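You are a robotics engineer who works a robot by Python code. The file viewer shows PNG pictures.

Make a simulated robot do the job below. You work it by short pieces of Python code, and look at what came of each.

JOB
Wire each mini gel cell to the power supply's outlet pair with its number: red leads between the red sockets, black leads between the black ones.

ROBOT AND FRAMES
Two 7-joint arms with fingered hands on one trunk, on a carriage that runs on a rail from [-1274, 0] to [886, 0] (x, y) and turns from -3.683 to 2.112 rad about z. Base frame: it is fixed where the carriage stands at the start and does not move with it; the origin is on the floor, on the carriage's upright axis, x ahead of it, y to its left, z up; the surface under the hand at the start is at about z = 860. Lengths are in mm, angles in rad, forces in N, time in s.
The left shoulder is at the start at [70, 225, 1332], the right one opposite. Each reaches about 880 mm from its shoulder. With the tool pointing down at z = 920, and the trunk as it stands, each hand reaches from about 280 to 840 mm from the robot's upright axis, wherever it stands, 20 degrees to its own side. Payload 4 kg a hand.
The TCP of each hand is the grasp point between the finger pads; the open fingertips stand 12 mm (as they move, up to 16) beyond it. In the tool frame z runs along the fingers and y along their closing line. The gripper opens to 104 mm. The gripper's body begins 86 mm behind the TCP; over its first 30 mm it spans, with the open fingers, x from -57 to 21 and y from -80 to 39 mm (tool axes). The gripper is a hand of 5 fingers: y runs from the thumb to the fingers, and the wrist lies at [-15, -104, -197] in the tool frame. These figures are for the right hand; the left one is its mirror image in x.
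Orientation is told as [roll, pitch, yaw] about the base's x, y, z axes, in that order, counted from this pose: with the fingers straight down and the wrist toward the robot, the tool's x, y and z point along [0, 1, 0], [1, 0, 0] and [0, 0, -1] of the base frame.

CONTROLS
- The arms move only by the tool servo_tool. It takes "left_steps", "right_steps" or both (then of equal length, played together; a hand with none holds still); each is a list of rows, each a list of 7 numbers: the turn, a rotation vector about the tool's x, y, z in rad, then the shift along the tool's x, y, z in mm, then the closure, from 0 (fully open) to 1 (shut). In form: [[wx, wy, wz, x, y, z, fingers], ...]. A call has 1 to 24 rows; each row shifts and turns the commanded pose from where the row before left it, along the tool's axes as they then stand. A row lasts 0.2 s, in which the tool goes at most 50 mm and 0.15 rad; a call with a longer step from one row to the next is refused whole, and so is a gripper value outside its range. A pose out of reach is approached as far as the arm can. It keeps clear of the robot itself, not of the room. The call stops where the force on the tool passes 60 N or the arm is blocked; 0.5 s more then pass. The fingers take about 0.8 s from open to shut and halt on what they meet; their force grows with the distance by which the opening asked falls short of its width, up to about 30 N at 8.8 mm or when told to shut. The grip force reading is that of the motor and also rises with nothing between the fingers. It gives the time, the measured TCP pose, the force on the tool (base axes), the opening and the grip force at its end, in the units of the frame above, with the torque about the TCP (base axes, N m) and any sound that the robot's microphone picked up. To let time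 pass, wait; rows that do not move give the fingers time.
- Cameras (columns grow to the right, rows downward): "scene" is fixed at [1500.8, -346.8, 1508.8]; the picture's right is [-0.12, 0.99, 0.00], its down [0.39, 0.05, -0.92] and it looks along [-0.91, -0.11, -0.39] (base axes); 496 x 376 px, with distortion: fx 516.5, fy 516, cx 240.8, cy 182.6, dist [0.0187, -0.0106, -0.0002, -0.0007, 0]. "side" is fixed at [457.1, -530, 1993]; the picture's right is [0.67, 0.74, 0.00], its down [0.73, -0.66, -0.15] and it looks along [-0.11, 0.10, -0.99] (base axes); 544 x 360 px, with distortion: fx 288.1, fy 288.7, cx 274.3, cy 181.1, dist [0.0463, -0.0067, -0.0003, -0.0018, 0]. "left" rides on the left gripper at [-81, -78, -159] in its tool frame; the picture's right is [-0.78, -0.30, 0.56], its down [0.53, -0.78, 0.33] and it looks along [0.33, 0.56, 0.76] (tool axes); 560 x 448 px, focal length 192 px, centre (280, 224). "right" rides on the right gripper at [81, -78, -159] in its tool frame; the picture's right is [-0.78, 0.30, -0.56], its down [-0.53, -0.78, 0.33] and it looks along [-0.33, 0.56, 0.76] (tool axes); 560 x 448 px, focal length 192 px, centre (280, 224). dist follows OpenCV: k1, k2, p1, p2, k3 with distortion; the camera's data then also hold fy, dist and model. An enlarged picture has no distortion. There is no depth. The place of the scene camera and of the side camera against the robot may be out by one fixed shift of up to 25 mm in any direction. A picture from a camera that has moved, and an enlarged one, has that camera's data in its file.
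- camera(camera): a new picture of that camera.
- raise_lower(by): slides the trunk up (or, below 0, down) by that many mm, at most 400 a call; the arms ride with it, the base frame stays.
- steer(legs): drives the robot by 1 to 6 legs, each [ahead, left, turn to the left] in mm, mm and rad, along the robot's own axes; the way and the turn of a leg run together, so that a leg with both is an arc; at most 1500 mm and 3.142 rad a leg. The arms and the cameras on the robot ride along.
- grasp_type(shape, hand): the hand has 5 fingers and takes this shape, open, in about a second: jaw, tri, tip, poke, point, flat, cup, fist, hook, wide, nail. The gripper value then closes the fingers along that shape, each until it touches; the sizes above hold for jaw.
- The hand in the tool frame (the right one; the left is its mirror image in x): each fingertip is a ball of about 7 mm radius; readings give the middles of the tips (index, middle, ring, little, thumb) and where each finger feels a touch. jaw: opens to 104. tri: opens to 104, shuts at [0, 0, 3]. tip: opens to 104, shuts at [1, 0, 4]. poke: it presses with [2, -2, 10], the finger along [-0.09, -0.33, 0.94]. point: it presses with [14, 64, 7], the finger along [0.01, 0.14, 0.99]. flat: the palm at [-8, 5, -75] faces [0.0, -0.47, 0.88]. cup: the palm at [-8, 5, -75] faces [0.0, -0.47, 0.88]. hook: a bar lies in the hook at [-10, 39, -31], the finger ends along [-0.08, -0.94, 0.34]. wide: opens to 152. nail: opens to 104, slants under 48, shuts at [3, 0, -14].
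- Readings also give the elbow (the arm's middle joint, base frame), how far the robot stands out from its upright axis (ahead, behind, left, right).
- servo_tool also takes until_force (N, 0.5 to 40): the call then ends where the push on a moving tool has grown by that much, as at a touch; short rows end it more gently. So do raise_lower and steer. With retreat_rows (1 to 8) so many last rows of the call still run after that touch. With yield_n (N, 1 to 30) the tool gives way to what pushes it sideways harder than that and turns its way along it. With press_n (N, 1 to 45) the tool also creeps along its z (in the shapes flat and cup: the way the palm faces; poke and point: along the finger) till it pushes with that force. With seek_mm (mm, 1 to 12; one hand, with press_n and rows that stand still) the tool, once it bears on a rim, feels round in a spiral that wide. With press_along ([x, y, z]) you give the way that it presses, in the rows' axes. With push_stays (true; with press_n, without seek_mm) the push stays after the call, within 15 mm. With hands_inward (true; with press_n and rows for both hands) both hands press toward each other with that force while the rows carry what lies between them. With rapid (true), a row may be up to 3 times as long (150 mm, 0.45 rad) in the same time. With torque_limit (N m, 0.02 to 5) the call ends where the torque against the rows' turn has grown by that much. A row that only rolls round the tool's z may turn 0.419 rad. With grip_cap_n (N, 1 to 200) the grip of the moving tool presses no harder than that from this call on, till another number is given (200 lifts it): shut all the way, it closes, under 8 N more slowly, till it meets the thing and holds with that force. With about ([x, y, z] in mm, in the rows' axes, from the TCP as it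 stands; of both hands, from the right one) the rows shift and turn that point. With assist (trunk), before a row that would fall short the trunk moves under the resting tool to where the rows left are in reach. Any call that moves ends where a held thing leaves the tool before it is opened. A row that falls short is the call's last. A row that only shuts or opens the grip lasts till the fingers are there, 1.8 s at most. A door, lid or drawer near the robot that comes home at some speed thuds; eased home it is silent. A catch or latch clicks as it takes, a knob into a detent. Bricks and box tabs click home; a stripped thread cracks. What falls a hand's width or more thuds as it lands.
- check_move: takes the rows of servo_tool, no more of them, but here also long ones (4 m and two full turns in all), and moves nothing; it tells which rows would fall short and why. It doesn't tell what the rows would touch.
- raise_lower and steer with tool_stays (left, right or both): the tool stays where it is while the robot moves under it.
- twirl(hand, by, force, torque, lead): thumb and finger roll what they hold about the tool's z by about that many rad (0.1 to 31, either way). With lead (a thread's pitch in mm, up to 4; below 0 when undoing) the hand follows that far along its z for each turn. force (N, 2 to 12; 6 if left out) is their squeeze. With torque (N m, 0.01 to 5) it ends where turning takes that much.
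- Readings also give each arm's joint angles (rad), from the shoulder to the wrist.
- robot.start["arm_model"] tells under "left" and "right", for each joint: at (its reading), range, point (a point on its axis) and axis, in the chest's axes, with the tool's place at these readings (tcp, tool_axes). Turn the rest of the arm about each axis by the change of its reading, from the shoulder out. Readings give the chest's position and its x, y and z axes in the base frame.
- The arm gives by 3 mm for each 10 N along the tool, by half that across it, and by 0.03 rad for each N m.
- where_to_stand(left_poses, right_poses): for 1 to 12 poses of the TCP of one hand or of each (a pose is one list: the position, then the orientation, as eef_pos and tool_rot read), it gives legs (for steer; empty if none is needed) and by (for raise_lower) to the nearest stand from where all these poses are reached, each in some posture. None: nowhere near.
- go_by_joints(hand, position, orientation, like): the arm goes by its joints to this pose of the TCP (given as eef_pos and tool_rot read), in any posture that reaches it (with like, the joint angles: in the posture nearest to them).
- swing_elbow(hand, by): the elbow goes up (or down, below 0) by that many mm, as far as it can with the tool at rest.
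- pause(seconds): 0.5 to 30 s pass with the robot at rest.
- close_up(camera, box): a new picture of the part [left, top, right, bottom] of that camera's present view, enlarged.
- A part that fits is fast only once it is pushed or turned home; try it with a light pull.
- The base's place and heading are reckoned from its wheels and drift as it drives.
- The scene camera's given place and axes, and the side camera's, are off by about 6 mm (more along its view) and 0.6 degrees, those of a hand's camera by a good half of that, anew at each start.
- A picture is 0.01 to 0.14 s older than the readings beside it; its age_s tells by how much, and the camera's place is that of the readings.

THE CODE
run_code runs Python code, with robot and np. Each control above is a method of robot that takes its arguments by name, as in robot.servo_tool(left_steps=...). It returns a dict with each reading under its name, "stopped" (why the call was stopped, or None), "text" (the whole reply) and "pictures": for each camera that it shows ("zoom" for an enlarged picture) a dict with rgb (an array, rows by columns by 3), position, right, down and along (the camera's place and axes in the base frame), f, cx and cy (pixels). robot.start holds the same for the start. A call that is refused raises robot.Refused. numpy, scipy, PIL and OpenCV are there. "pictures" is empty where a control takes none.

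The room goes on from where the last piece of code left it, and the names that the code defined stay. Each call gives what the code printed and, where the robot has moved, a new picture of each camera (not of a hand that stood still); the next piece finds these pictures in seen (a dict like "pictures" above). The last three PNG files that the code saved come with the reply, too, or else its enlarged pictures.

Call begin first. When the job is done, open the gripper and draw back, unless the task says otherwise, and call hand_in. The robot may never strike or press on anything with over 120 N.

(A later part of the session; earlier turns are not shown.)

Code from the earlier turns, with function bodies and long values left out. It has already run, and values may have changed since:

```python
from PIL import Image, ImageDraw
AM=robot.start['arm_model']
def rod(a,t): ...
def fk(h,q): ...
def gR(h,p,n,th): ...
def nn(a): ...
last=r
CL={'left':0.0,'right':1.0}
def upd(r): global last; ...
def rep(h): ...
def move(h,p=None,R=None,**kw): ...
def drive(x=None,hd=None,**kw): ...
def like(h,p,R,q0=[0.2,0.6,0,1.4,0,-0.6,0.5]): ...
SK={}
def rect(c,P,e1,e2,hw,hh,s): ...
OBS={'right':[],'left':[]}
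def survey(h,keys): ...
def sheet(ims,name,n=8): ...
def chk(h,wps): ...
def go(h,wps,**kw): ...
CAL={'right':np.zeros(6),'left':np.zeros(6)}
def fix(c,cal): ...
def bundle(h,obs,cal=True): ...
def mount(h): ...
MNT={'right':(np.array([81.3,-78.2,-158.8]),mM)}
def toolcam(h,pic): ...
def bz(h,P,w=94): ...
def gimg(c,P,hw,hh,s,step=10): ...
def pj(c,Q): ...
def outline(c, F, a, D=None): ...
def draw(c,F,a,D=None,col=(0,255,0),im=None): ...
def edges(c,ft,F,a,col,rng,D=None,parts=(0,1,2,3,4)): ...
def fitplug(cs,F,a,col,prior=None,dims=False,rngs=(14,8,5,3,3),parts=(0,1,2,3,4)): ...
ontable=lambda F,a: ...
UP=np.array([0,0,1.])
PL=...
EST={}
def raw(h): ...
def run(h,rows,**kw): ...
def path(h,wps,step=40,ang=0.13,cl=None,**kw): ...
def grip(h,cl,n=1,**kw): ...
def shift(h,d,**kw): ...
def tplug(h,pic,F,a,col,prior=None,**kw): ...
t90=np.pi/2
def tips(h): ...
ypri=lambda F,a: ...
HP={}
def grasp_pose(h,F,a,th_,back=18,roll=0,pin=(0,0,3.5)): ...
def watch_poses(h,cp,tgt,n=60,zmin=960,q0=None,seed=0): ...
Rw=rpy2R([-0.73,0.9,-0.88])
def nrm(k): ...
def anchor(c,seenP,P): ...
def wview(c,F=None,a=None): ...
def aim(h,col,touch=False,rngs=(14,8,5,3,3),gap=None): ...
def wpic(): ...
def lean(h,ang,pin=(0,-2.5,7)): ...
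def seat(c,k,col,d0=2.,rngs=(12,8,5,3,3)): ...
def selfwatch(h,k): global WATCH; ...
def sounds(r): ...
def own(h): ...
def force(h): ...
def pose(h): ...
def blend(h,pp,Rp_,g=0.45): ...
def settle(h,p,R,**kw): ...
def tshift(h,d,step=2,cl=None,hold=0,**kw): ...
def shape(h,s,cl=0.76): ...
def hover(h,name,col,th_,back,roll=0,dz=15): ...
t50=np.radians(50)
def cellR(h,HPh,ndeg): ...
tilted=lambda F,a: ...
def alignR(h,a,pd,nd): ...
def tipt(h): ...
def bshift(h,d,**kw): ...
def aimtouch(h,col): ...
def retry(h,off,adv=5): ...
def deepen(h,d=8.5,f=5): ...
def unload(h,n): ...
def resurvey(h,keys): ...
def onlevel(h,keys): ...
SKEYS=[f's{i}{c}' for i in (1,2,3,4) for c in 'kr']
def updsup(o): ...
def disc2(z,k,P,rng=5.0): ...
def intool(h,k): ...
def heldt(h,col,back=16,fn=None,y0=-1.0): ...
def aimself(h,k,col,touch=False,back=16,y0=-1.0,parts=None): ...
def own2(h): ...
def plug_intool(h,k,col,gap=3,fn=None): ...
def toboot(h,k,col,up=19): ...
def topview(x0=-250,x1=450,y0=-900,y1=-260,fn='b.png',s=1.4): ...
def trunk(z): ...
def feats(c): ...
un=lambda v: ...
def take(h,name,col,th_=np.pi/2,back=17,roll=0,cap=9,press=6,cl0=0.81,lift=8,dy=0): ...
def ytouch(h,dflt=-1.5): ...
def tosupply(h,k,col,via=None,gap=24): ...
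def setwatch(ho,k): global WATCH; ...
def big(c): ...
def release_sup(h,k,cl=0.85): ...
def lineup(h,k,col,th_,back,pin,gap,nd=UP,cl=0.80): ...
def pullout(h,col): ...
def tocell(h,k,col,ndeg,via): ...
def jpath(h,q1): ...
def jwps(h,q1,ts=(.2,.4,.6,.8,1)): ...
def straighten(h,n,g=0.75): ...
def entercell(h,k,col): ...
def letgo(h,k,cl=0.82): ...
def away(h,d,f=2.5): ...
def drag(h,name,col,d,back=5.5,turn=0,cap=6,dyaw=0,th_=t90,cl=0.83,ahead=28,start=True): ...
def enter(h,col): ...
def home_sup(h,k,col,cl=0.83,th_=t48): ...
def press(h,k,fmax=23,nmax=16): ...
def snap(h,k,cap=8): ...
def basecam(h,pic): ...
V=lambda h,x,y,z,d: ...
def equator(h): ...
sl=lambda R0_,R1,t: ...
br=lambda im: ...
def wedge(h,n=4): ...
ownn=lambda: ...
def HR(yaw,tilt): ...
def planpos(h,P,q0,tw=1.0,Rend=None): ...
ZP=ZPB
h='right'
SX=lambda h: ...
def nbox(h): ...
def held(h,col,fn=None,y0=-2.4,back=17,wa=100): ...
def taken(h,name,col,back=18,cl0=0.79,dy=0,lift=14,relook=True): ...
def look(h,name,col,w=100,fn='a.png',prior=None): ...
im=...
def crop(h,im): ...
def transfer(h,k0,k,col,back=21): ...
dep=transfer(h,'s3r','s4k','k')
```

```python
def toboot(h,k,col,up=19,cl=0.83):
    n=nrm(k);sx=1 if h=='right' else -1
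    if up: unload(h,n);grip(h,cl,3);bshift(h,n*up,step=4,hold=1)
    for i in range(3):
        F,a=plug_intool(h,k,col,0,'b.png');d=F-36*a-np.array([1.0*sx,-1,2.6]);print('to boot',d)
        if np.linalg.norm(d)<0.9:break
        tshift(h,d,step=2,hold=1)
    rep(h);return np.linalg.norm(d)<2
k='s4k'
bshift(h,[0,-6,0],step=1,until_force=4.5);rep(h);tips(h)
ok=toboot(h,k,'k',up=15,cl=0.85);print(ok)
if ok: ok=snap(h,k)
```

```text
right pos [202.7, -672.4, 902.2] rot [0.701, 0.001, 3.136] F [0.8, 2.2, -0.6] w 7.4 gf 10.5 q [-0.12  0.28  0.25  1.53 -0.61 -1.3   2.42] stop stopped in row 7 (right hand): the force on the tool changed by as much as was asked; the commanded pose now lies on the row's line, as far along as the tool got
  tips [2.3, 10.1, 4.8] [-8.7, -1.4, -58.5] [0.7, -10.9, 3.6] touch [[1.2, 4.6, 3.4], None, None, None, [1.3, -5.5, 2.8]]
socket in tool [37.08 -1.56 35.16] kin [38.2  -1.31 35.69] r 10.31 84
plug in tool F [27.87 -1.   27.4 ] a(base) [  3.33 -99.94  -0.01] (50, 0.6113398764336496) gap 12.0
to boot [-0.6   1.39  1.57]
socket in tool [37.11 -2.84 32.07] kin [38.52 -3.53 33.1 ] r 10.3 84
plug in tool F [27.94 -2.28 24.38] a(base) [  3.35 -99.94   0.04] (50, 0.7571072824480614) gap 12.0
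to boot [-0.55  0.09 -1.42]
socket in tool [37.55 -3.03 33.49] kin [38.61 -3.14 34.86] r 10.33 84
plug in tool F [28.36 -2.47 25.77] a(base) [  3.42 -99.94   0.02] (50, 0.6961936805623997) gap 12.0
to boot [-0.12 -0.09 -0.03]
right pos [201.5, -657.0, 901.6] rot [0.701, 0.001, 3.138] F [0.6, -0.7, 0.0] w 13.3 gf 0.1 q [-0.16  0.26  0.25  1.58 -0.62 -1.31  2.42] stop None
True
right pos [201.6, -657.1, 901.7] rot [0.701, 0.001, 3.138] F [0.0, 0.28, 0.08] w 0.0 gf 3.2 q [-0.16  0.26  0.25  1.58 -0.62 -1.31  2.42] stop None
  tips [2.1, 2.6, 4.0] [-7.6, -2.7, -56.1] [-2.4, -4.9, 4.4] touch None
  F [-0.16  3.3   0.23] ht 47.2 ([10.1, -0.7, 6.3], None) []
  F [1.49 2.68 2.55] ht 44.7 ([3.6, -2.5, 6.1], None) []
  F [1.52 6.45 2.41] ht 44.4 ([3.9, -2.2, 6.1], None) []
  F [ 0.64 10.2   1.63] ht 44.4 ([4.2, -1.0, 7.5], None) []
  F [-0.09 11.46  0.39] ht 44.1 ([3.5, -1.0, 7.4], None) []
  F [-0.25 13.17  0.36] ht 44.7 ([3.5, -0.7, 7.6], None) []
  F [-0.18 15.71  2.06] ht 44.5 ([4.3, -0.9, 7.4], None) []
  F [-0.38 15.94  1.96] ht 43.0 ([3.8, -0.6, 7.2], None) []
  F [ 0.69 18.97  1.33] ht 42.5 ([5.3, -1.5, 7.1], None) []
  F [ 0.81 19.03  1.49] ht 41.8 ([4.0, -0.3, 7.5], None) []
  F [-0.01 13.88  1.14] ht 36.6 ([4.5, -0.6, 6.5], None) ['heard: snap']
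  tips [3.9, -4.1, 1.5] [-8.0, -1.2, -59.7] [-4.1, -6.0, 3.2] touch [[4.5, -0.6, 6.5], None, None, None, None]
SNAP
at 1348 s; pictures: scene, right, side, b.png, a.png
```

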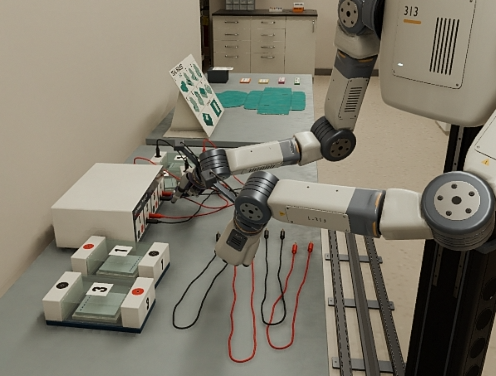

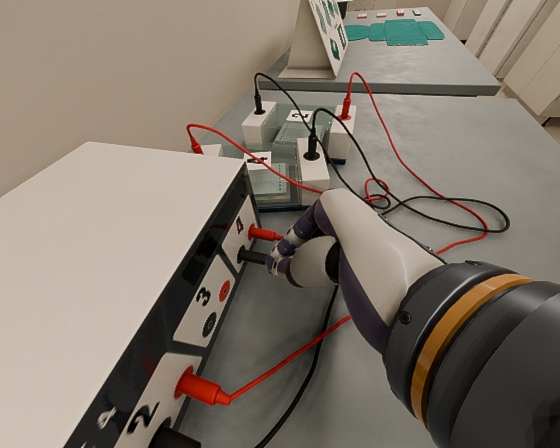

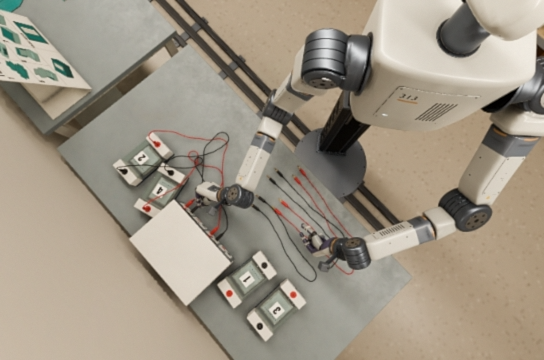

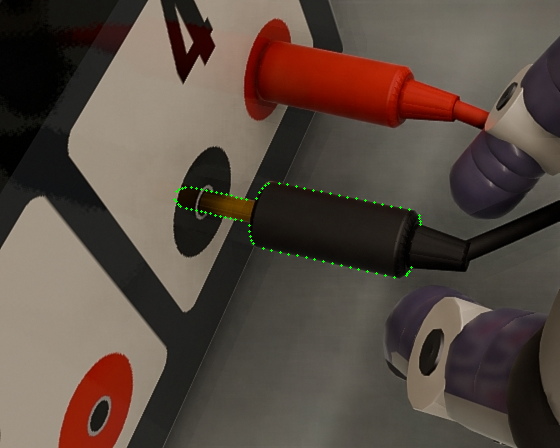

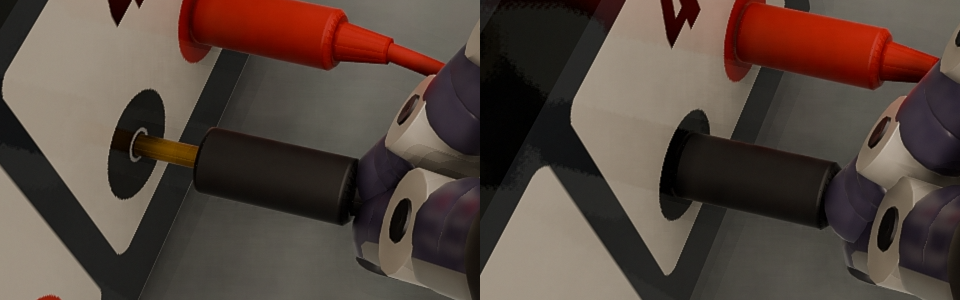

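```python
letgo(h,k,cl=0.85);away(h,[0,8,22]);away(h,[0,15,25]);rep(h)
Image.fromarray(own2(h)).save('a.png')
away(h,[20,40,40])
go('left',[([640,-420,1030],Rw)],step=25)
topview(100,850,-900,-240,'b.png',1.3)
```

```text
right pos [201.6, -669.9, 901.8] rot [0.695, 0.0, 3.135] F [2.99, -0.04, 1.38] w 19.6 gf 0.0 q [-0.12  0.27  0.26  1.55 -0.61 -1.31  2.4 ] stop None
  tips [-0.3, 17.9, 4.2] [-7.7, -4.1, -47.4] [0.3, -16.1, 3.1] touch None
right pos [201.5, -649.6, 950.1] rot [0.695, 0.001, 3.137] F [-0.3, -0.4, -0.7] w 16.8 gf 0.1 q [-0.19  0.26  0.29  1.76 -0.58 -1.43  2.31] stop None
at 1361 s; pictures: scene, right, left, side, a.png, b.png
```

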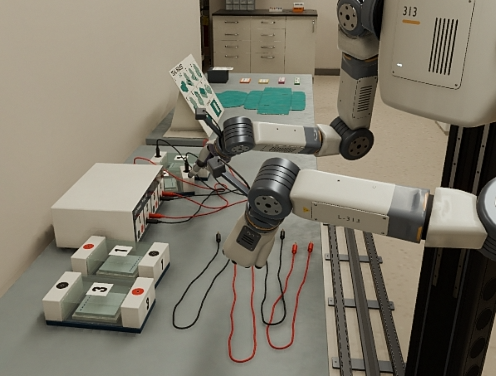

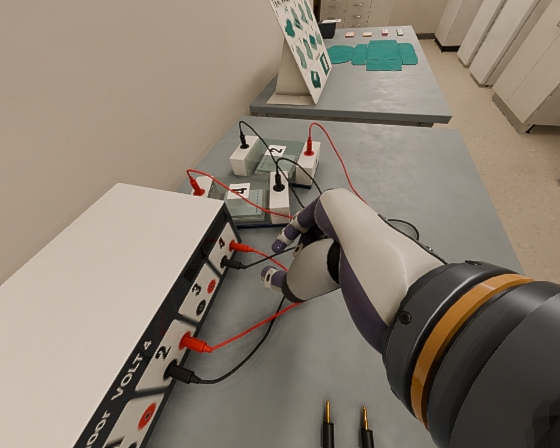

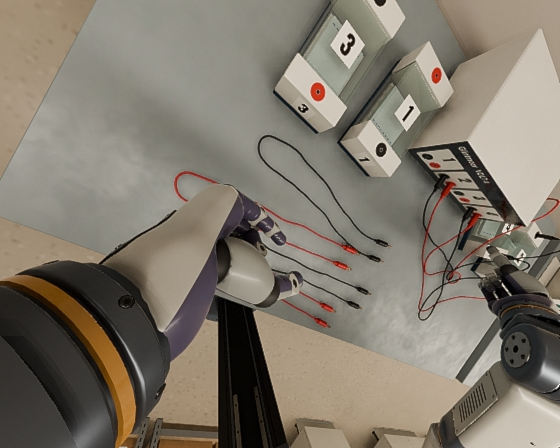

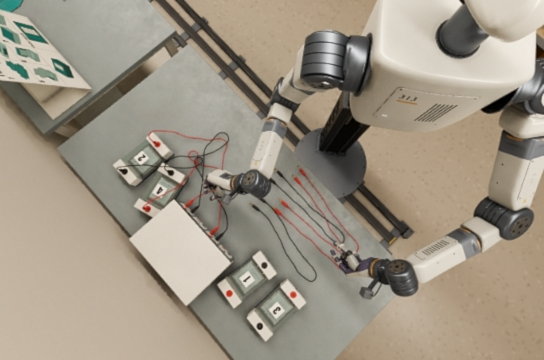

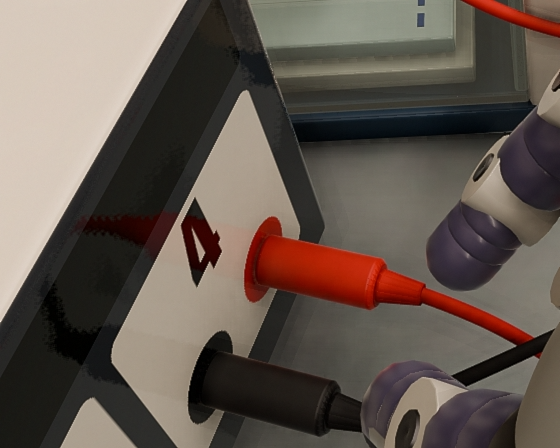

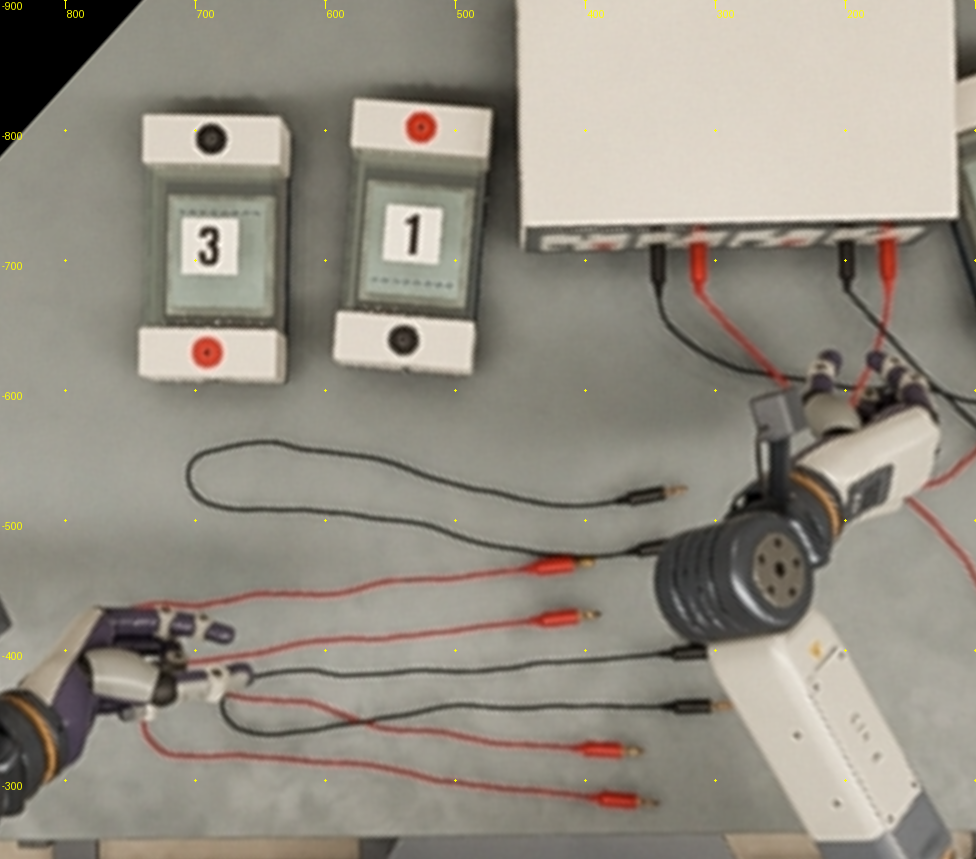

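```python
qq=np.array([0.3,0.4,0.2,1.5,-0.5,-1.4,2.0]);print(fk('right',qq)[0],fk('left',qq)[0],AM['left']['Rg'].T)
go('right',[([290,-500,1070],gR('right',nn(-40),UP,t90))],step=25,ang=0.1)
go('left',[([640,-420,1075],Rw)],step=25)
drive(hd=-2.245);drive(x=202);EST.clear();rep('left');rep('right');print(last['left_elbow'],last['right_elbow'],last['chest position'])
```

```text
[ 560.61 -595.69 -349.58] [ 560.76  595.55 -349.64] [[-1.15 -0.4  -2.57  0.03 -2.86 -2.01 -3.  ]
 [ 2.97  2.57  2.57  2.51  2.86  2.01  3.  ]]
stand [401.6, -1.6, -2.26] None
stand [200.7, 1.6, -2.258] None
left pos [-163.8, -318.1, 1074.8] rot [-0.726, 0.904, -2.25] F [0.7, 0.1, -0.1] w 29.6 gf 0.1 q [ 0.9   0.35 -1.13  1.52  1.33 -1.27  1.49] stop None
right pos [-313.1, 7.7, 1070.3] rot [0.004, -0.006, 2.645] F [0.5, 0.7, 0.1] w 16.8 gf 0.1 q [-0.22  0.26  0.2   2.43 -0.36 -2.01  1.07] stop None
[239.2, -460.7, 1216.7] [-57.7, 190.0, 1087.8] [200.2, -0.2, 1413.1]
at 1371 s; pictures: scene, right, left, side
```

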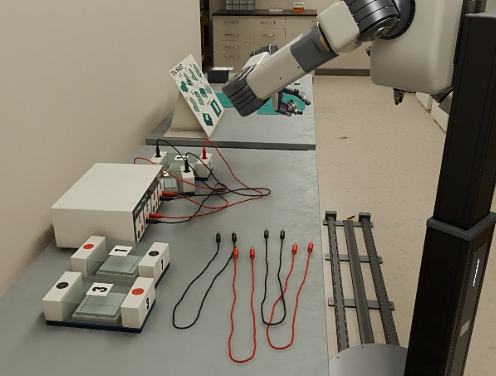

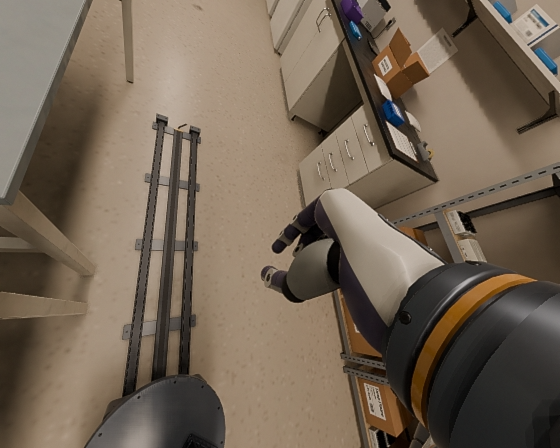

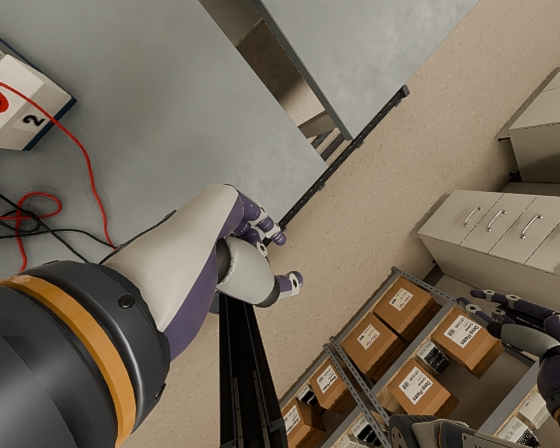

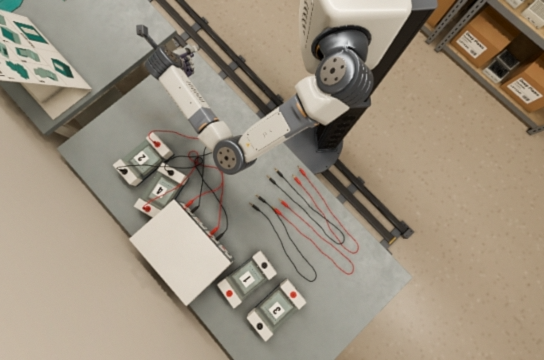

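```python
MM=np.diag([-1.,1,1]);mir=lambda R:MM@R@MM
h='left';ho='right';RwR=mir(Rw)
pl,Rl=np.array([340,-520,1050.]),gR('left',nn(215),UP,t90)
q=like(h,pl,Rl,[-0.3,0.4,0.2,2.0,-0.2,-1.6,1.2]);jpath(h,q)
p,R=pose(h);wps=[([50,-450,1085],sl(R,Rl,.5)),(pl,Rl)];print(chk(h,wps)['text'].split('\n')[0])
go(h,wps,step=30,ang=0.1);rep(h);print(last['left_elbow'])
q=like(ho,[65,-455,1060],RwR,[0.7,0.1,-1.0,1.4,1.0,-1.3,1.4]);jpath(ho,q);print(chk(ho,jwps(ho,q))['text'].split('\n')[0])
```

```text
ik [-0.21  0.04  0.45  2.37 -0.37 -1.75  0.74] 0.001 0.14 elbow [ 380. -168. 1077.]
  tcp [-163. -318. 1076.] cam [-183. -414. 1244.] pin [-0.91  0.06  0.41] elb [ 240. -461. 1218.]
  tcp [-168. -330. 1102.] cam [-151. -395. 1285.] pin [-0.8   0.17  0.58] elb [ 254. -417. 1165.]
  tcp [-140. -396. 1113.] cam [ -96. -419. 1301.] pin [-0.76  0.17  0.63] elb [ 276. -364. 1121.]
  tcp [ -49. -485. 1095.] cam [ -17. -462. 1286.] pin [-0.83  0.05  0.56] elb [ 307. -304. 1090.]
  tcp [ 120. -544. 1060.] cam [  91. -499. 1247.] pin [-0.91 -0.22  0.34] elb [ 342. -238. 1075.]
  tcp [ 340. -520. 1050.] cam [ 229. -503. 1209.] pin [-0.82 -0.57  0.  ] elb [ 380. -168. 1077.]
every row is in reach
left pos [339.4, -520.0, 1050.5] rot [-0.003, 0.004, -0.963] F [-0.3, 0.7, -0.3] w 29.6 gf 0.1 q [ 0.61  1.56 -1.3   2.38  0.54 -1.56  2.36] stop None
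[577.7, -427.8, 1396.4]
ik [ 1.01  0.14 -1.38  1.44  1.3  -1.09  1.7 ] 0.0 0.55 elbow [-226. -115. 1233.]
  tcp [-313.    9. 1069.] cam [-282. -100. 1228.] pin [-0.31 -0.73 -0.61] elb [ -56.  187. 1087.]
  tcp [-267. -194. 1050.] cam [-233. -232. 1239.] pin [ 0.12 -0.93 -0.35] elb [ -97.  116. 1081.]
  tcp [-157. -345. 1069.] cam [-158. -333. 1263.] pin [ 0.5  -0.86 -0.08] elb [-136.   47. 1094.]
  tcp [ -36. -419. 1087.] cam [ -81. -402. 1276.] pin [ 0.72 -0.69  0.09] elb [-172.  -17. 1126.]
  tcp [  47. -441. 1083.] cam [ -28. -451. 1262.] pin [ 0.79 -0.59  0.15] elb [-203.  -72. 1173.]
  tcp [  65. -455. 1060.] cam [ -25. -493. 1229.] pin [ 0.76 -0.64  0.1 ] elb [-226. -115. 1233.]
every row is in reach
at 1375 s; pictures: scene, left, side
```

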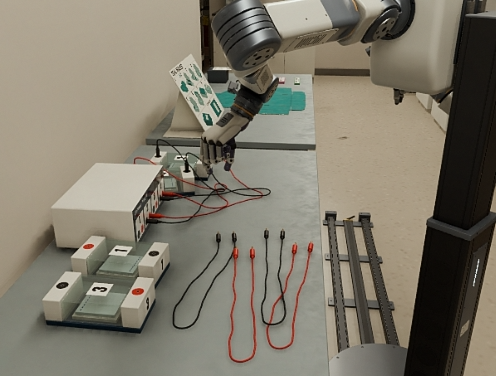

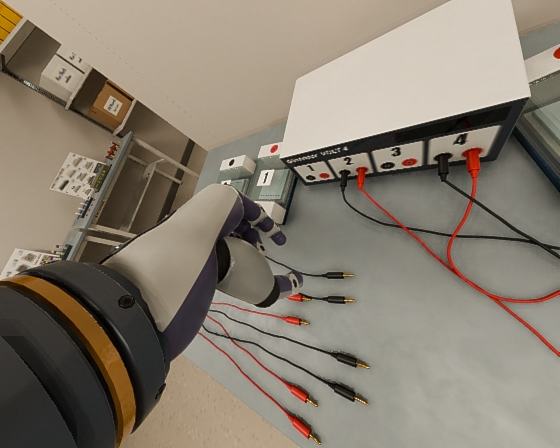

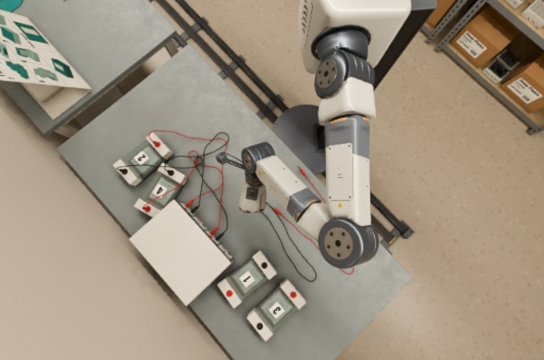

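```python
go(h,[(np.array([310,-590,1010.]),gR(h,nn(205),UP,t90))],step=25)
upd(robot.swing_elbow(hand=h,by=-300));EST.clear();rep(h);print(last['left_elbow'])
q=like(ho,[-40,-430,1070],RwR,[0.7,0.1,-1.0,1.4,1.0,-1.3,1.4]);go(ho,jwps(ho,q),step=30,ang=0.1);rep(ho)
for kk,v in dict(c1r=(524,-792),c1k=(539,-636),c3k=(676,-786),c3r=(678,-627)).items(): SK[kk]=np.array([*v,919.4])
KS=['s1k','s1r','s3k','s3r','c1r','c1k','c3k','c3r'];OBS['left']=[];ims=[]
aL=un([-.79,-.02,.61])
poses=[V(h,330,-520,975,215),V(h,400,-480,950,180),V(h,470,-520,1000,160),V(h,420,-540,1000,235),V(h,300,-530,950,255),(np.array([330,-600,950.]),gR(h,[0,-1,0],UP,t50))]
for w in poses:
    go(h,[w],step=25,ang=0.1);grip(h,CL[h],2);rep(h);ims+=survey(h,KS)
sheet(ims,'a.png',8)
```

```text
left pos [309.7, -589.1, 1009.7] rot [0.003, 0.001, -1.134] F [-0.1, -0.7, -0.6] w 29.6 gf 0.1 q [-0.2   0.34  0.3   2.11 -0.14 -1.62  0.92] stop None
[445.2, -239.2, 1095.6]
ik [ 1.03  0.35 -1.32  1.47  1.45 -1.13  1.5 ] 0.0 0.75 elbow [-276.  -67. 1249.]
right pos [-39.9, -430.7, 1072.1] rot [0.739, 0.901, -2.252] F [-0.2, -0.1, 0.8] w 16.8 gf 0.0 q [ 0.67  0.14 -0.74  1.47  1.02 -1.54  1.35] stop None
left pos [329.3, -520.6, 975.0] rot [0.0, -0.001, -0.964] F [-0.07, -0.12, -0.15] w 29.6 gf 0.0 q [-0.38  0.21  0.27  2.2  -0.29 -1.59  1.11] stop None
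['s1k:9.7', 's1r:9.7', 's3k:9.8', 's3r:9.7', 'c3k:11.8']
left pos [399.9, -478.9, 951.6] rot [0.002, -0.001, -1.568] F [0.0, -0.22, 0.58] w 29.6 gf 0.0 q [-0.91  0.43  0.45  2.22  0.16 -0.93  0.81] stop None
['s1k:9.9', 's1r:9.9', 's3k:9.9', 's3r:9.9', 'c1r:11.9', 'c3k:11.9']
left pos [471.5, -520.3, 998.8] rot [-0.001, 0.004, -1.915] F [-0.15, 0.04, -0.2] w 29.6 gf 0.0 q [-1.16  0.63  0.78  2.07  0.89 -0.66  0.18] stop None
['s1k:9.8', 's1r:9.8', 's3k:9.9', 's3r:9.8']
left pos [419.5, -540.5, 1001.1] rot [-0.001, 0.007, -0.618] F [-0.2, -0.04, -0.25] w 29.6 gf 0.0 q [-0.3   0.2   0.55  2.17 -0.27 -1.74  1.12] stop None
['s1k:9.7', 's1r:9.7', 's3k:9.8', 'c1r:11.8', 'c1k:11.8', 'c3k:11.8', 'c3r:11.8']
left pos [300.6, -529.2, 950.1] rot [-0.002, -0.003, -0.259] F [-0.12, -0.25, 0.26] w 29.6 gf 0.1 q [-0.06  0.05  0.24  1.92 -0.62 -1.94  1.55] stop None
['s1k:9.4', 's1r:9.5', 's3k:9.7', 's3r:9.6', 'c1k:11.8', 'c3k:11.9', 'c3r:11.8']
left pos [331.2, -600.0, 951.2] rot [-0.697, 0.001, -0.003] F [-0.36, 0.15, 0.18] w 29.6 gf 0.2 q [-0.22  0.2   0.11  1.86 -0.69 -1.57  2.41] stop None
['s1k:9.8', 's1r:9.8', 's3k:9.9', 's3r:9.8', 'c1k:11.9', 'c3k:11.8', 'c3r:11.9']
at 1400 s; pictures: scene, right, left, side, a.png
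```

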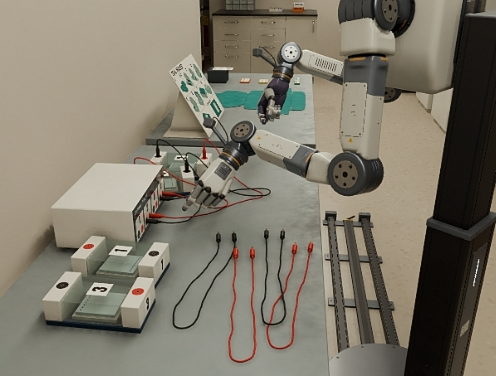

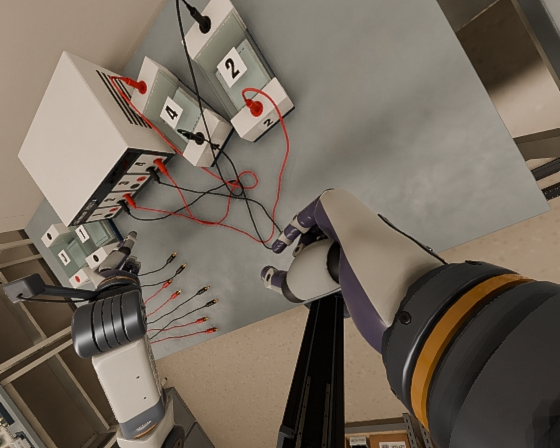

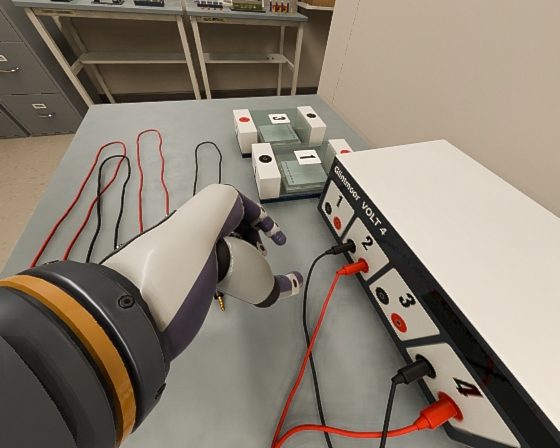

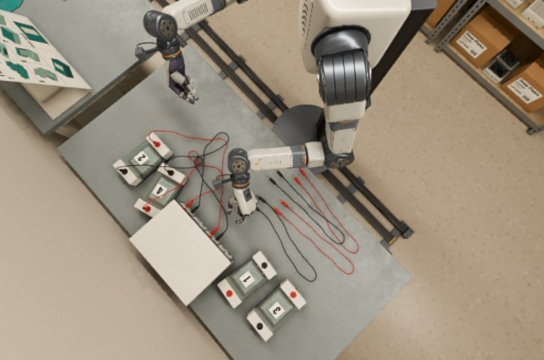

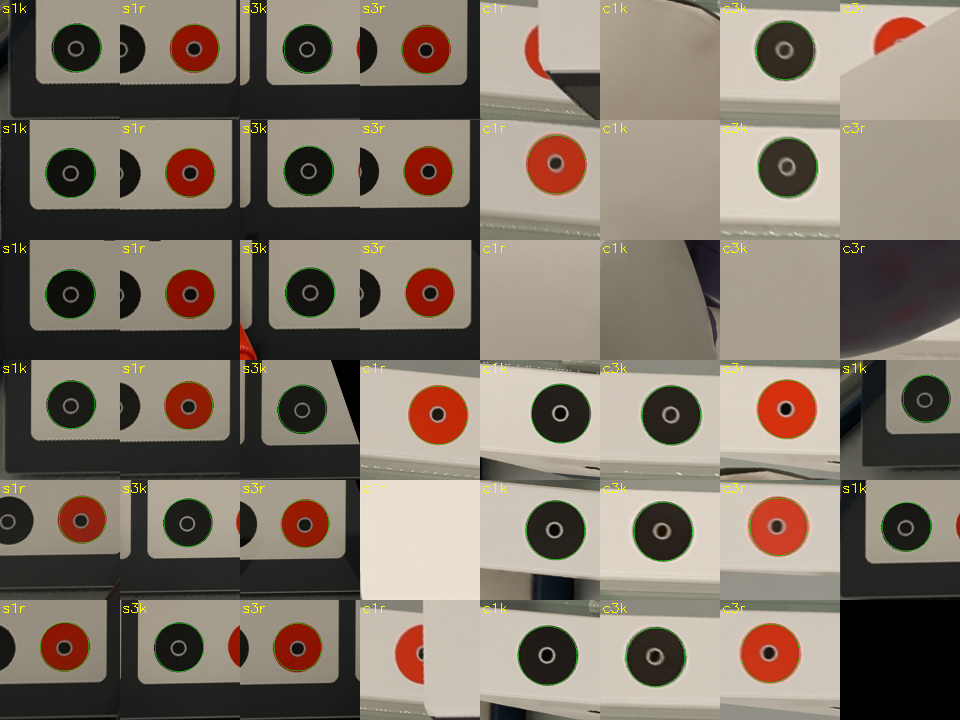

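```python
HP['left']=(np.array([-13.,-1.8,11.7]),aL);ims=[]
pb=np.array([470,-570,1015.]);Rb=alignR(h,aL,-UP,nn(165));q=like(h,pb,Rb);jpath(h,q)
go(h,jwps(h,q),step=25,ang=0.1);grip(h,CL[h],2);rep(h);ims+=survey(h,KS)
trunk(1365)
for p_,nd in(([600,-570,1020],140),([640,-640,1010],130),([520,-640,1020],105),([590,-720,1030],110)):
    go(h,[(np.array(p_,float),alignR(h,aL,-UP,nn(nd)))],step=25,ang=0.1);grip(h,CL[h],2);rep(h);ims+=survey(h,KS)
sheet(ims,'a.png',8)
def avgobs(h):
    out=[];mp_,mM_=MNT[h]
    for o in OBS[h]:
        M=o['R']@mM_;c={'position':(o['p']+o['R']@mp_+o['c']['position'])/2}
        for i,k in enumerate(('right','down','along')): c[k]=(M[:,i]+o['c'][k])/2
        out.append({**o,'c':c})
    return out
print(mount(h))
calL,S_=bundle(h,avgobs(h))
for k in S_:print(k,S_[k],S_[k]-SK[k])
```

```text
ik [-0.5   0.19  0.47  2.13 -0.53 -1.12 -0.03] 0.0 0.38 elbow [ 474. -132. 1112.]
  tcp [ 330. -600.  950.] cam [ 253. -560. 1124.] pin [-0.02 -1.    0.04] elb [ 415. -202. 1083.]
  tcp [ 346. -592.  947.] cam [ 242. -563. 1109.] pin [-0.31 -0.92 -0.22] elb [ 427. -188. 1087.]
  tcp [ 370. -583.  951.] cam [ 238. -548. 1090.] pin [-0.48 -0.72 -0.5 ] elb [ 439. -174. 1092.]
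  tcp [ 401. -575.  963.] cam [ 248. -520. 1070.] pin [-0.48 -0.45 -0.75] elb [ 451. -160. 1097.]
  tcp [ 435. -570.  984.] cam [ 275. -484. 1053.] pin [-0.31 -0.19 -0.93] elb [ 463. -146. 1104.]
  tcp [ 470. -570. 1015.] cam [ 321. -449. 1046.] pin [ 0.  0. -1.] elb [ 474. -132. 1112.]
left pos [469.2, -570.0, 1014.0] rot [0.915, -0.021, -1.828] F [0.13, 0.21, 0.18] w 29.6 gf 0.1 q [-0.76  1.17 -0.04  2.13 -0.22 -1.55  0.98] stop None
['s1k:9.9', 's1r:9.9']
trunk [197.8, -0.2, 1365.4] None
left pos [598.6, -570.6, 1020.4] rot [0.912, -0.023, -2.27] F [0.05, -0.07, 0.21] w 29.7 gf 0.0 q [-1.16  0.45  0.86  2.07  0.1  -0.44 -0.09] stop None
['s1k:10.0', 's1r:10.0', 'c1r:11.4', 'c1k:11.6', 'c3k:11.4', 'c3r:11.5']
left pos [638.2, -640.2, 1010.4] rot [0.911, -0.021, -2.442] F [0.12, -0.63, 0.0] w 29.7 gf 0.1 q [-1.16  0.66  0.9   1.75  0.87 -0.18 -0.79] stop None
['s1k:10.0', 's1r:10.0', 'c1r:11.4', 'c1k:11.6', 'c3k:11.3', 'c3r:11.5']
left pos [518.5, -641.5, 1020.5] rot [0.916, -0.018, -2.887] F [-0.04, 0.03, 0.0] w 29.7 gf 0.0 q [-0.96  0.58  0.92  1.83  1.68 -0.5  -1.89] stop None
['s1k:10.0', 's1r:10.0', 's3k:10.0', 's3r:10.0', 'c1r:11.5', 'c1k:11.7', 'c3k:11.5', 'c3r:11.6']
left pos [592.1, -719.4, 1029.9] rot [0.914, -0.018, -2.792] F [-0.2, -0.24, 0.09] w 29.7 gf 0.1 q [-0.76  0.73  0.97  1.49  1.71 -0.64 -1.96] stop None
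['s1k:10.0', 's1r:10.0', 's3k:10.1', 's3r:10.0', 'c1r:11.6', 'c1k:11.6', 'c3k:11.6']
(array([ -82.13,  -78.64, -158.64]), array([[-0.78,  0.53,  0.33],
       [-0.3 , -0.78,  0.56],
       [ 0.56,  0.33,  0.76]]))
cal [-2.72  1.46  0.53] [-0.35  0.29 -0.12] rms 0.40096380796283276 max 0.9318895032327917
[0.37 0.38 0.35 0.29 0.39 0.41 0.39 0.27 0.3  0.09 0.26 0.42 0.41 0.29 0.22 0.25 0.27 0.41 0.22 0.19 0.37 0.26 0.38 0.39 0.4  0.25 0.59 0.56 0.52
 0.3  0.32 0.23 0.27 0.24 0.26 0.29 0.54 0.55 0.46 0.46 0.37 0.49 0.41 0.34 0.32 0.29 0.43 0.36 0.34 0.01 0.27 0.25 0.26 0.26 0.23 0.28 0.19 0.27
 0.67 0.63 0.52 0.53 0.73 0.78 0.93]
sd [0.24 0.24 0.17 0.   0.   0.  ]
c1k [ 531.33 -635.35  919.43] [-7.67  0.65  0.03]
c1r [ 517.62 -789.36  919.85] [-6.38  2.64  0.45]
c3k [ 670.17 -782.21  919.22] [-5.83  3.79 -0.18]
c3r [ 674.6  -627.31  918.88] [-3.4  -0.31 -0.52]
s1k [ 414.17 -706.51  899.47] [-0.13 -1.81 -1.48]
s1r [ 384.1  -706.93  899.59] [-0.27 -1.67 -1.15]
s3k [ 273.76 -708.25  900.15] [-0.41 -0.4   1.11]
s3r [ 243.79 -708.66  900.29] [-0.37 -0.44  1.19]
at 1416 s; pictures: scene, left, side, a.png
```

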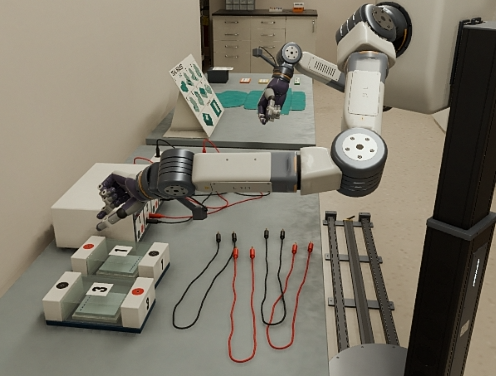

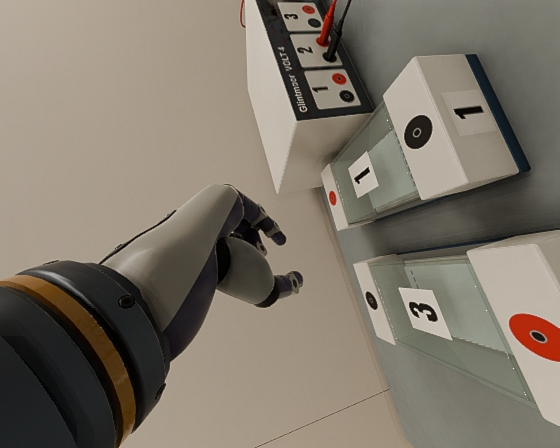

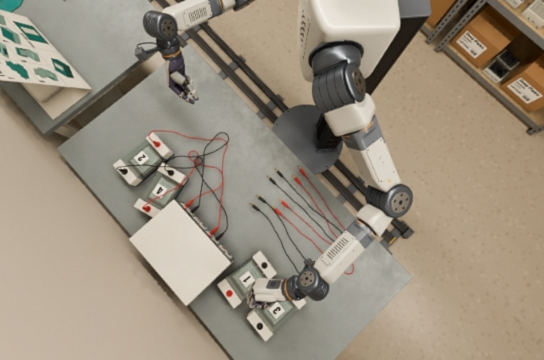

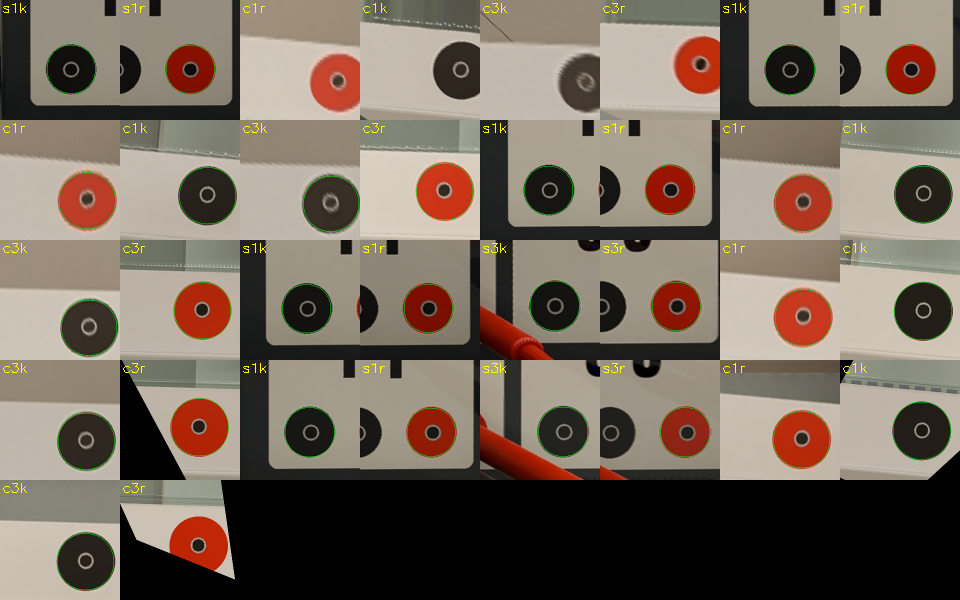

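```python
CAL['left']=calL
old={k:SK[k].copy() for k in SKEYS}
for k in S_: SK[k]=S_[k].copy()
for k in('s2k','s2r','s4k','s4r'): SK[k]=SK[k]+[-.3,-1,0]
SK0L={k:SK[k].copy() for k in S_}
go(h,[(np.array([540,-590,1030.]),alignR(h,aL,-UP,nn(140)))],step=25,ang=0.1);trunk(1412)
pb,Rb=V(h,385,-500,960,190);q=like(h,pb,Rb);jpath(h,q)
go(h,jwps(h,q),step=22,ang=0.1);rep(h)
shape(h,'nail',0.79)
PL.update(A1=(np.array([338,-523,ZP]),un(nn(190))),A2=(np.array([330,-483,ZP]),un(nn(188))),B1=(np.array([410,-467,ZP]),un(nn(185))),B2=(np.array([405,-428,ZP]),un(nn(185))),C1=(np.array([304,-401,ZP]),un(nn(183))),C2=(np.array([302,-359,ZP]),un(nn(180))),D1=(np.array([371,-325,ZP]),un(nn(178))),D2=(np.array([358,-287,ZP]),un(nn(176))))
c=bz(h,np.array([350,-500,865.5]),150);gimg(c,np.array([360,-495,865.5]),70,55,6).save('b.png')
look(h,'A1','k')
```

```text
trunk [197.7, 1.3, 1409.4] None
ik [-0.63  0.15  0.54  2.23  0.08 -1.17  0.6 ] 0.0 0.28 elbow [ 491.  -95. 1129.]
  tcp [ 540. -587. 1029.] cam [ 456. -415. 1060.] pin [-0. -0. -1.] elb [ 488.  -92. 1128.]
  tcp [ 504. -573. 1006.] cam [ 412. -413. 1069.] pin [-0.22  0.06 -0.97] elb [ 489.  -92. 1128.]
  tcp [ 470. -555.  988.] cam [ 372. -415. 1081.] pin [-0.42  0.09 -0.9 ] elb [ 489.  -93. 1128.]
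  tcp [ 438. -537.  974.] cam [ 339. -420. 1094.] pin [-0.58  0.07 -0.81] elb [ 490.  -94. 1128.]
  tcp [ 410. -518.  965.] cam [ 312. -428. 1107.] pin [-0.71  0.   -0.71] elb [ 490.  -94. 1128.]
  tcp [ 385. -500.  960.] cam [ 291. -437. 1119.] pin [-0.78 -0.12 -0.61] elb [ 491.  -95. 1129.]
left pos [382.3, -499.2, 960.2] rot [-0.002, 0.002, -1.396] F [-0.2, 0.2, -0.3] w 29.7 gf 0.2 q [-0.64  0.17  0.52  2.24  0.07 -1.16  0.63] stop None
A1 [ 335.94 -523.11  865.5 ] [-98.44 -17.58   0.01] (82, 0.6430073083353229)
at 1426 s; pictures: scene, left, side, b.png, a.png
```

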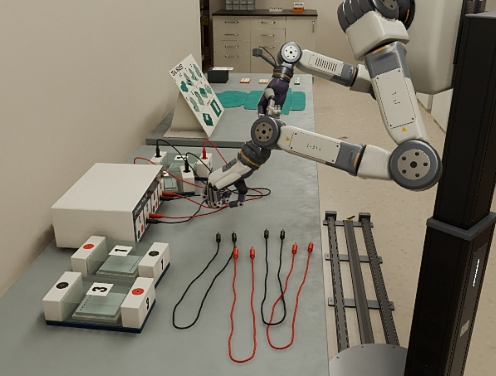

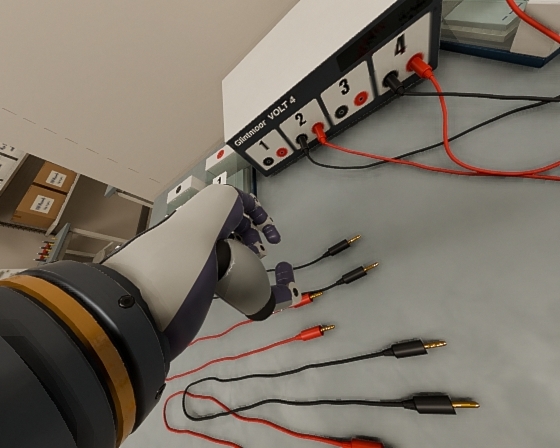

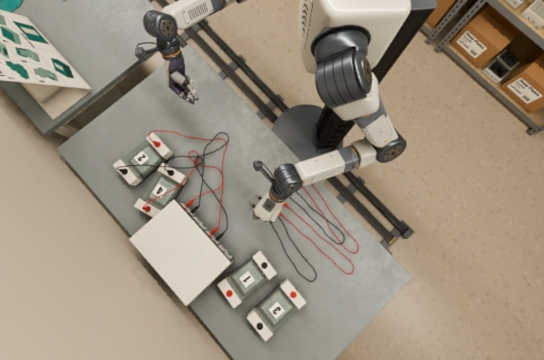

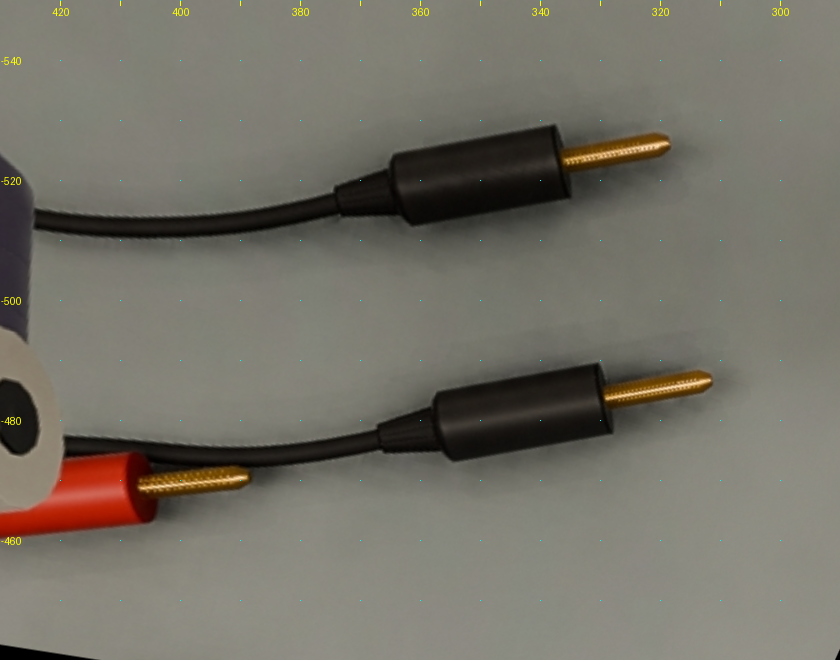

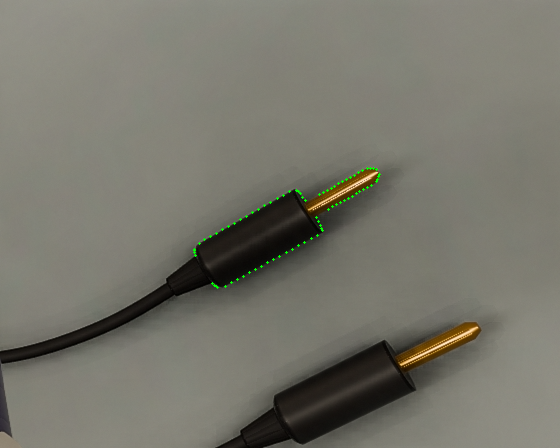

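```python
p,R=pose(h);c=bz(ho,p+R@[-3,-15,-25],94)
im=rect(c,p+R@[-3,0,-30],R[:,1],R[:,2],70,45,7);I=Image.fromarray(br(im));D=ImageDraw.Draw(I)
for y in range(-60,70,10):
    for z in range(-70,20,10):
        u,v=(y+70)*7,(z+30+45)*7;D.ellipse([u-1,v-1,u+1,v+1],fill=(0,255,255))
    D.text(((y+70)*7,2),str(y),fill=(255,255,0))
for z in range(-70,20,10):D.text((2,(z+75)*7),str(z),fill=(255,255,0))
I.save('a.png');print(last['left_fingertips'],R.T@(c['position']-p))
```

```text
[[-2.9, 17.4, -14.2], [8.8, -4.0, -47.1], [24.7, -7.4, -55.0], [36.6, -9.3, -62.5], [-2.7, -18.5, -14.7]] [-506.61 -123.51 -282.85]
at 1426 s; pictures: a.png
```

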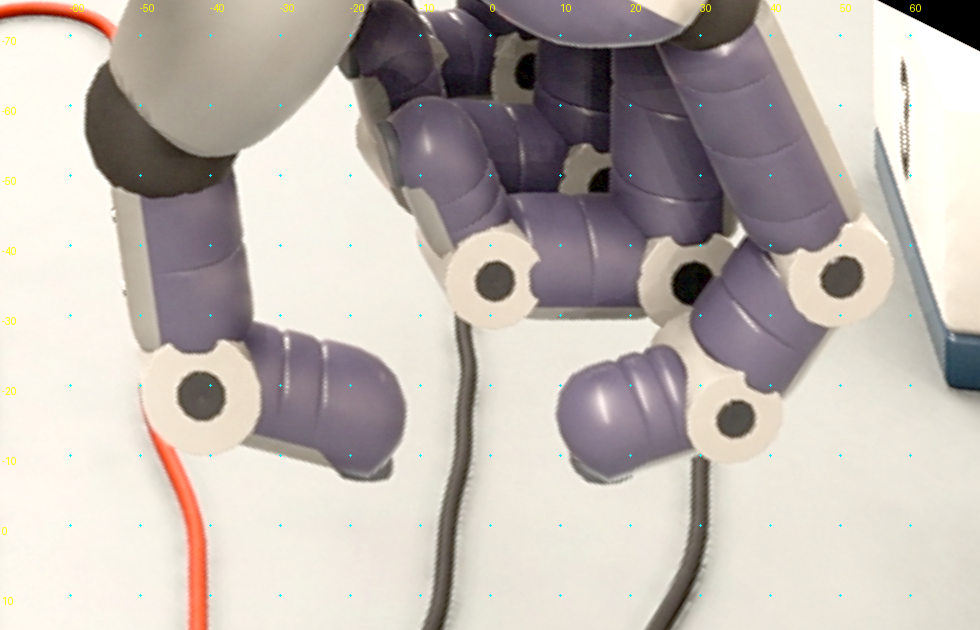

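```python
def slide(h,name,col,d,turn=0,back=13,cl=0.82,cap=5):
    if last[h+'_shape']!='tip':
        p,R=pose(h)
        if p[2]<925: go(h,[(np.r_[p[:2],930],R)],step=15)
        shape(h,'tip',cl)
    pg,Rg=grasp_pose(h,*PL[name],t90,back=back,pin=(0.5,-0.7,3.5))
    go(h,[(pg+[0,0,45],Rg)],step=20,cl=cl);settle(h,pg+[0,0,18],Rg,step=10)
    look(h,name,col);F,a=PL[name];pg,Rg=grasp_pose(h,F,a,t90,back=back,pin=(0.5,-0.7,3.5))
    settle(h,pg+[0,0,13],Rg,step=5)
    r=move(h,pg+[0,0,-3],Rg,step=1.5,until_force=2.5);rep(h);tips(h);ims=[own(h)]
    if raw(h)[0][2]>ZP+10: Image.fromarray(ims[0]).save('b.png');raise RuntimeError('not on bench')
    grip(h,1.0,5,grip_cap_n=cap);tips(h)
    p,R=pose(h);r=move(h,p+np.array(d,float)+[0,0,1.2],rod([0,0,1],np.radians(turn))@R,step=5,ang=0.06,until_force=5);rep(h);tips(h);ims.append(own(h))
    dd=pose(h)[0]-p;dd[2]=0;grip(h,cl,3);bshift(h,[0,0,16],step=4)
    a2=rod([0,0,1],np.radians(turn))@a;PL[name]=(F-back*a+dd+back*a2,a2)
    sheet([i[100:448,50:510] for i in ims],'b.png',2);look(h,name,col)
slide(h,'A1','k',[-8,-35,0],turn=10)
```

```text
A1 [ 336.15 -522.83  865.5 ] [-98.36 -18.02   0.03] (72, 0.36998525412109284)
STOPPED stopped in row 10 (left hand): the force on the tool changed by as much as was asked; the commanded pose now lies on the row's line, as far along as the tool got
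left pos [350.4, -520.9, 872.0] rot [0.008, 0.0, -1.39] F [-0.7, 0.1, 0.6] w 20.1 gf 0.0 q [-0.52  0.2   0.34  1.94 -0.11 -1.    0.79] stop stopped in row 10 (left hand): the force on the tool changed by as much as was asked; the commanded pose now lies on the row's line, as far along as the tool got
  tips [0.4, 15.8, 4.1] [8.8, -4.0, -47.1] [0.4, -16.9, 3.3] touch None
  tips [-1.0, 10.1, 5.0] [9.0, -2.7, -55.2] [0.1, -12.5, 2.4] touch [[-0.7, 5.2, 5.5], None, None, None, [0.1, -6.0, 5.0]]
left pos [343.0, -555.9, 872.9] rot [0.004, 0.003, -1.212] F [0.1, 0.6, 0.2] w 4.6 gf 5.1 q [-0.38  0.21  0.32  1.86 -0.2  -1.13  0.93] stop None
  tips [-0.9, 9.1, 4.4] [8.9, -2.2, -55.9] [0.1, -12.5, 2.4] touch [[-0.7, 4.1, 4.7], None, None, None, [-0.4, -7.5, 4.5]]
A1 [ 328.03 -559.22  865.5 ] [-94.43 -32.9    0.02] (71, 0.5026188792469286)
at 1441 s; pictures: scene, left, side, b.png, a.png
```

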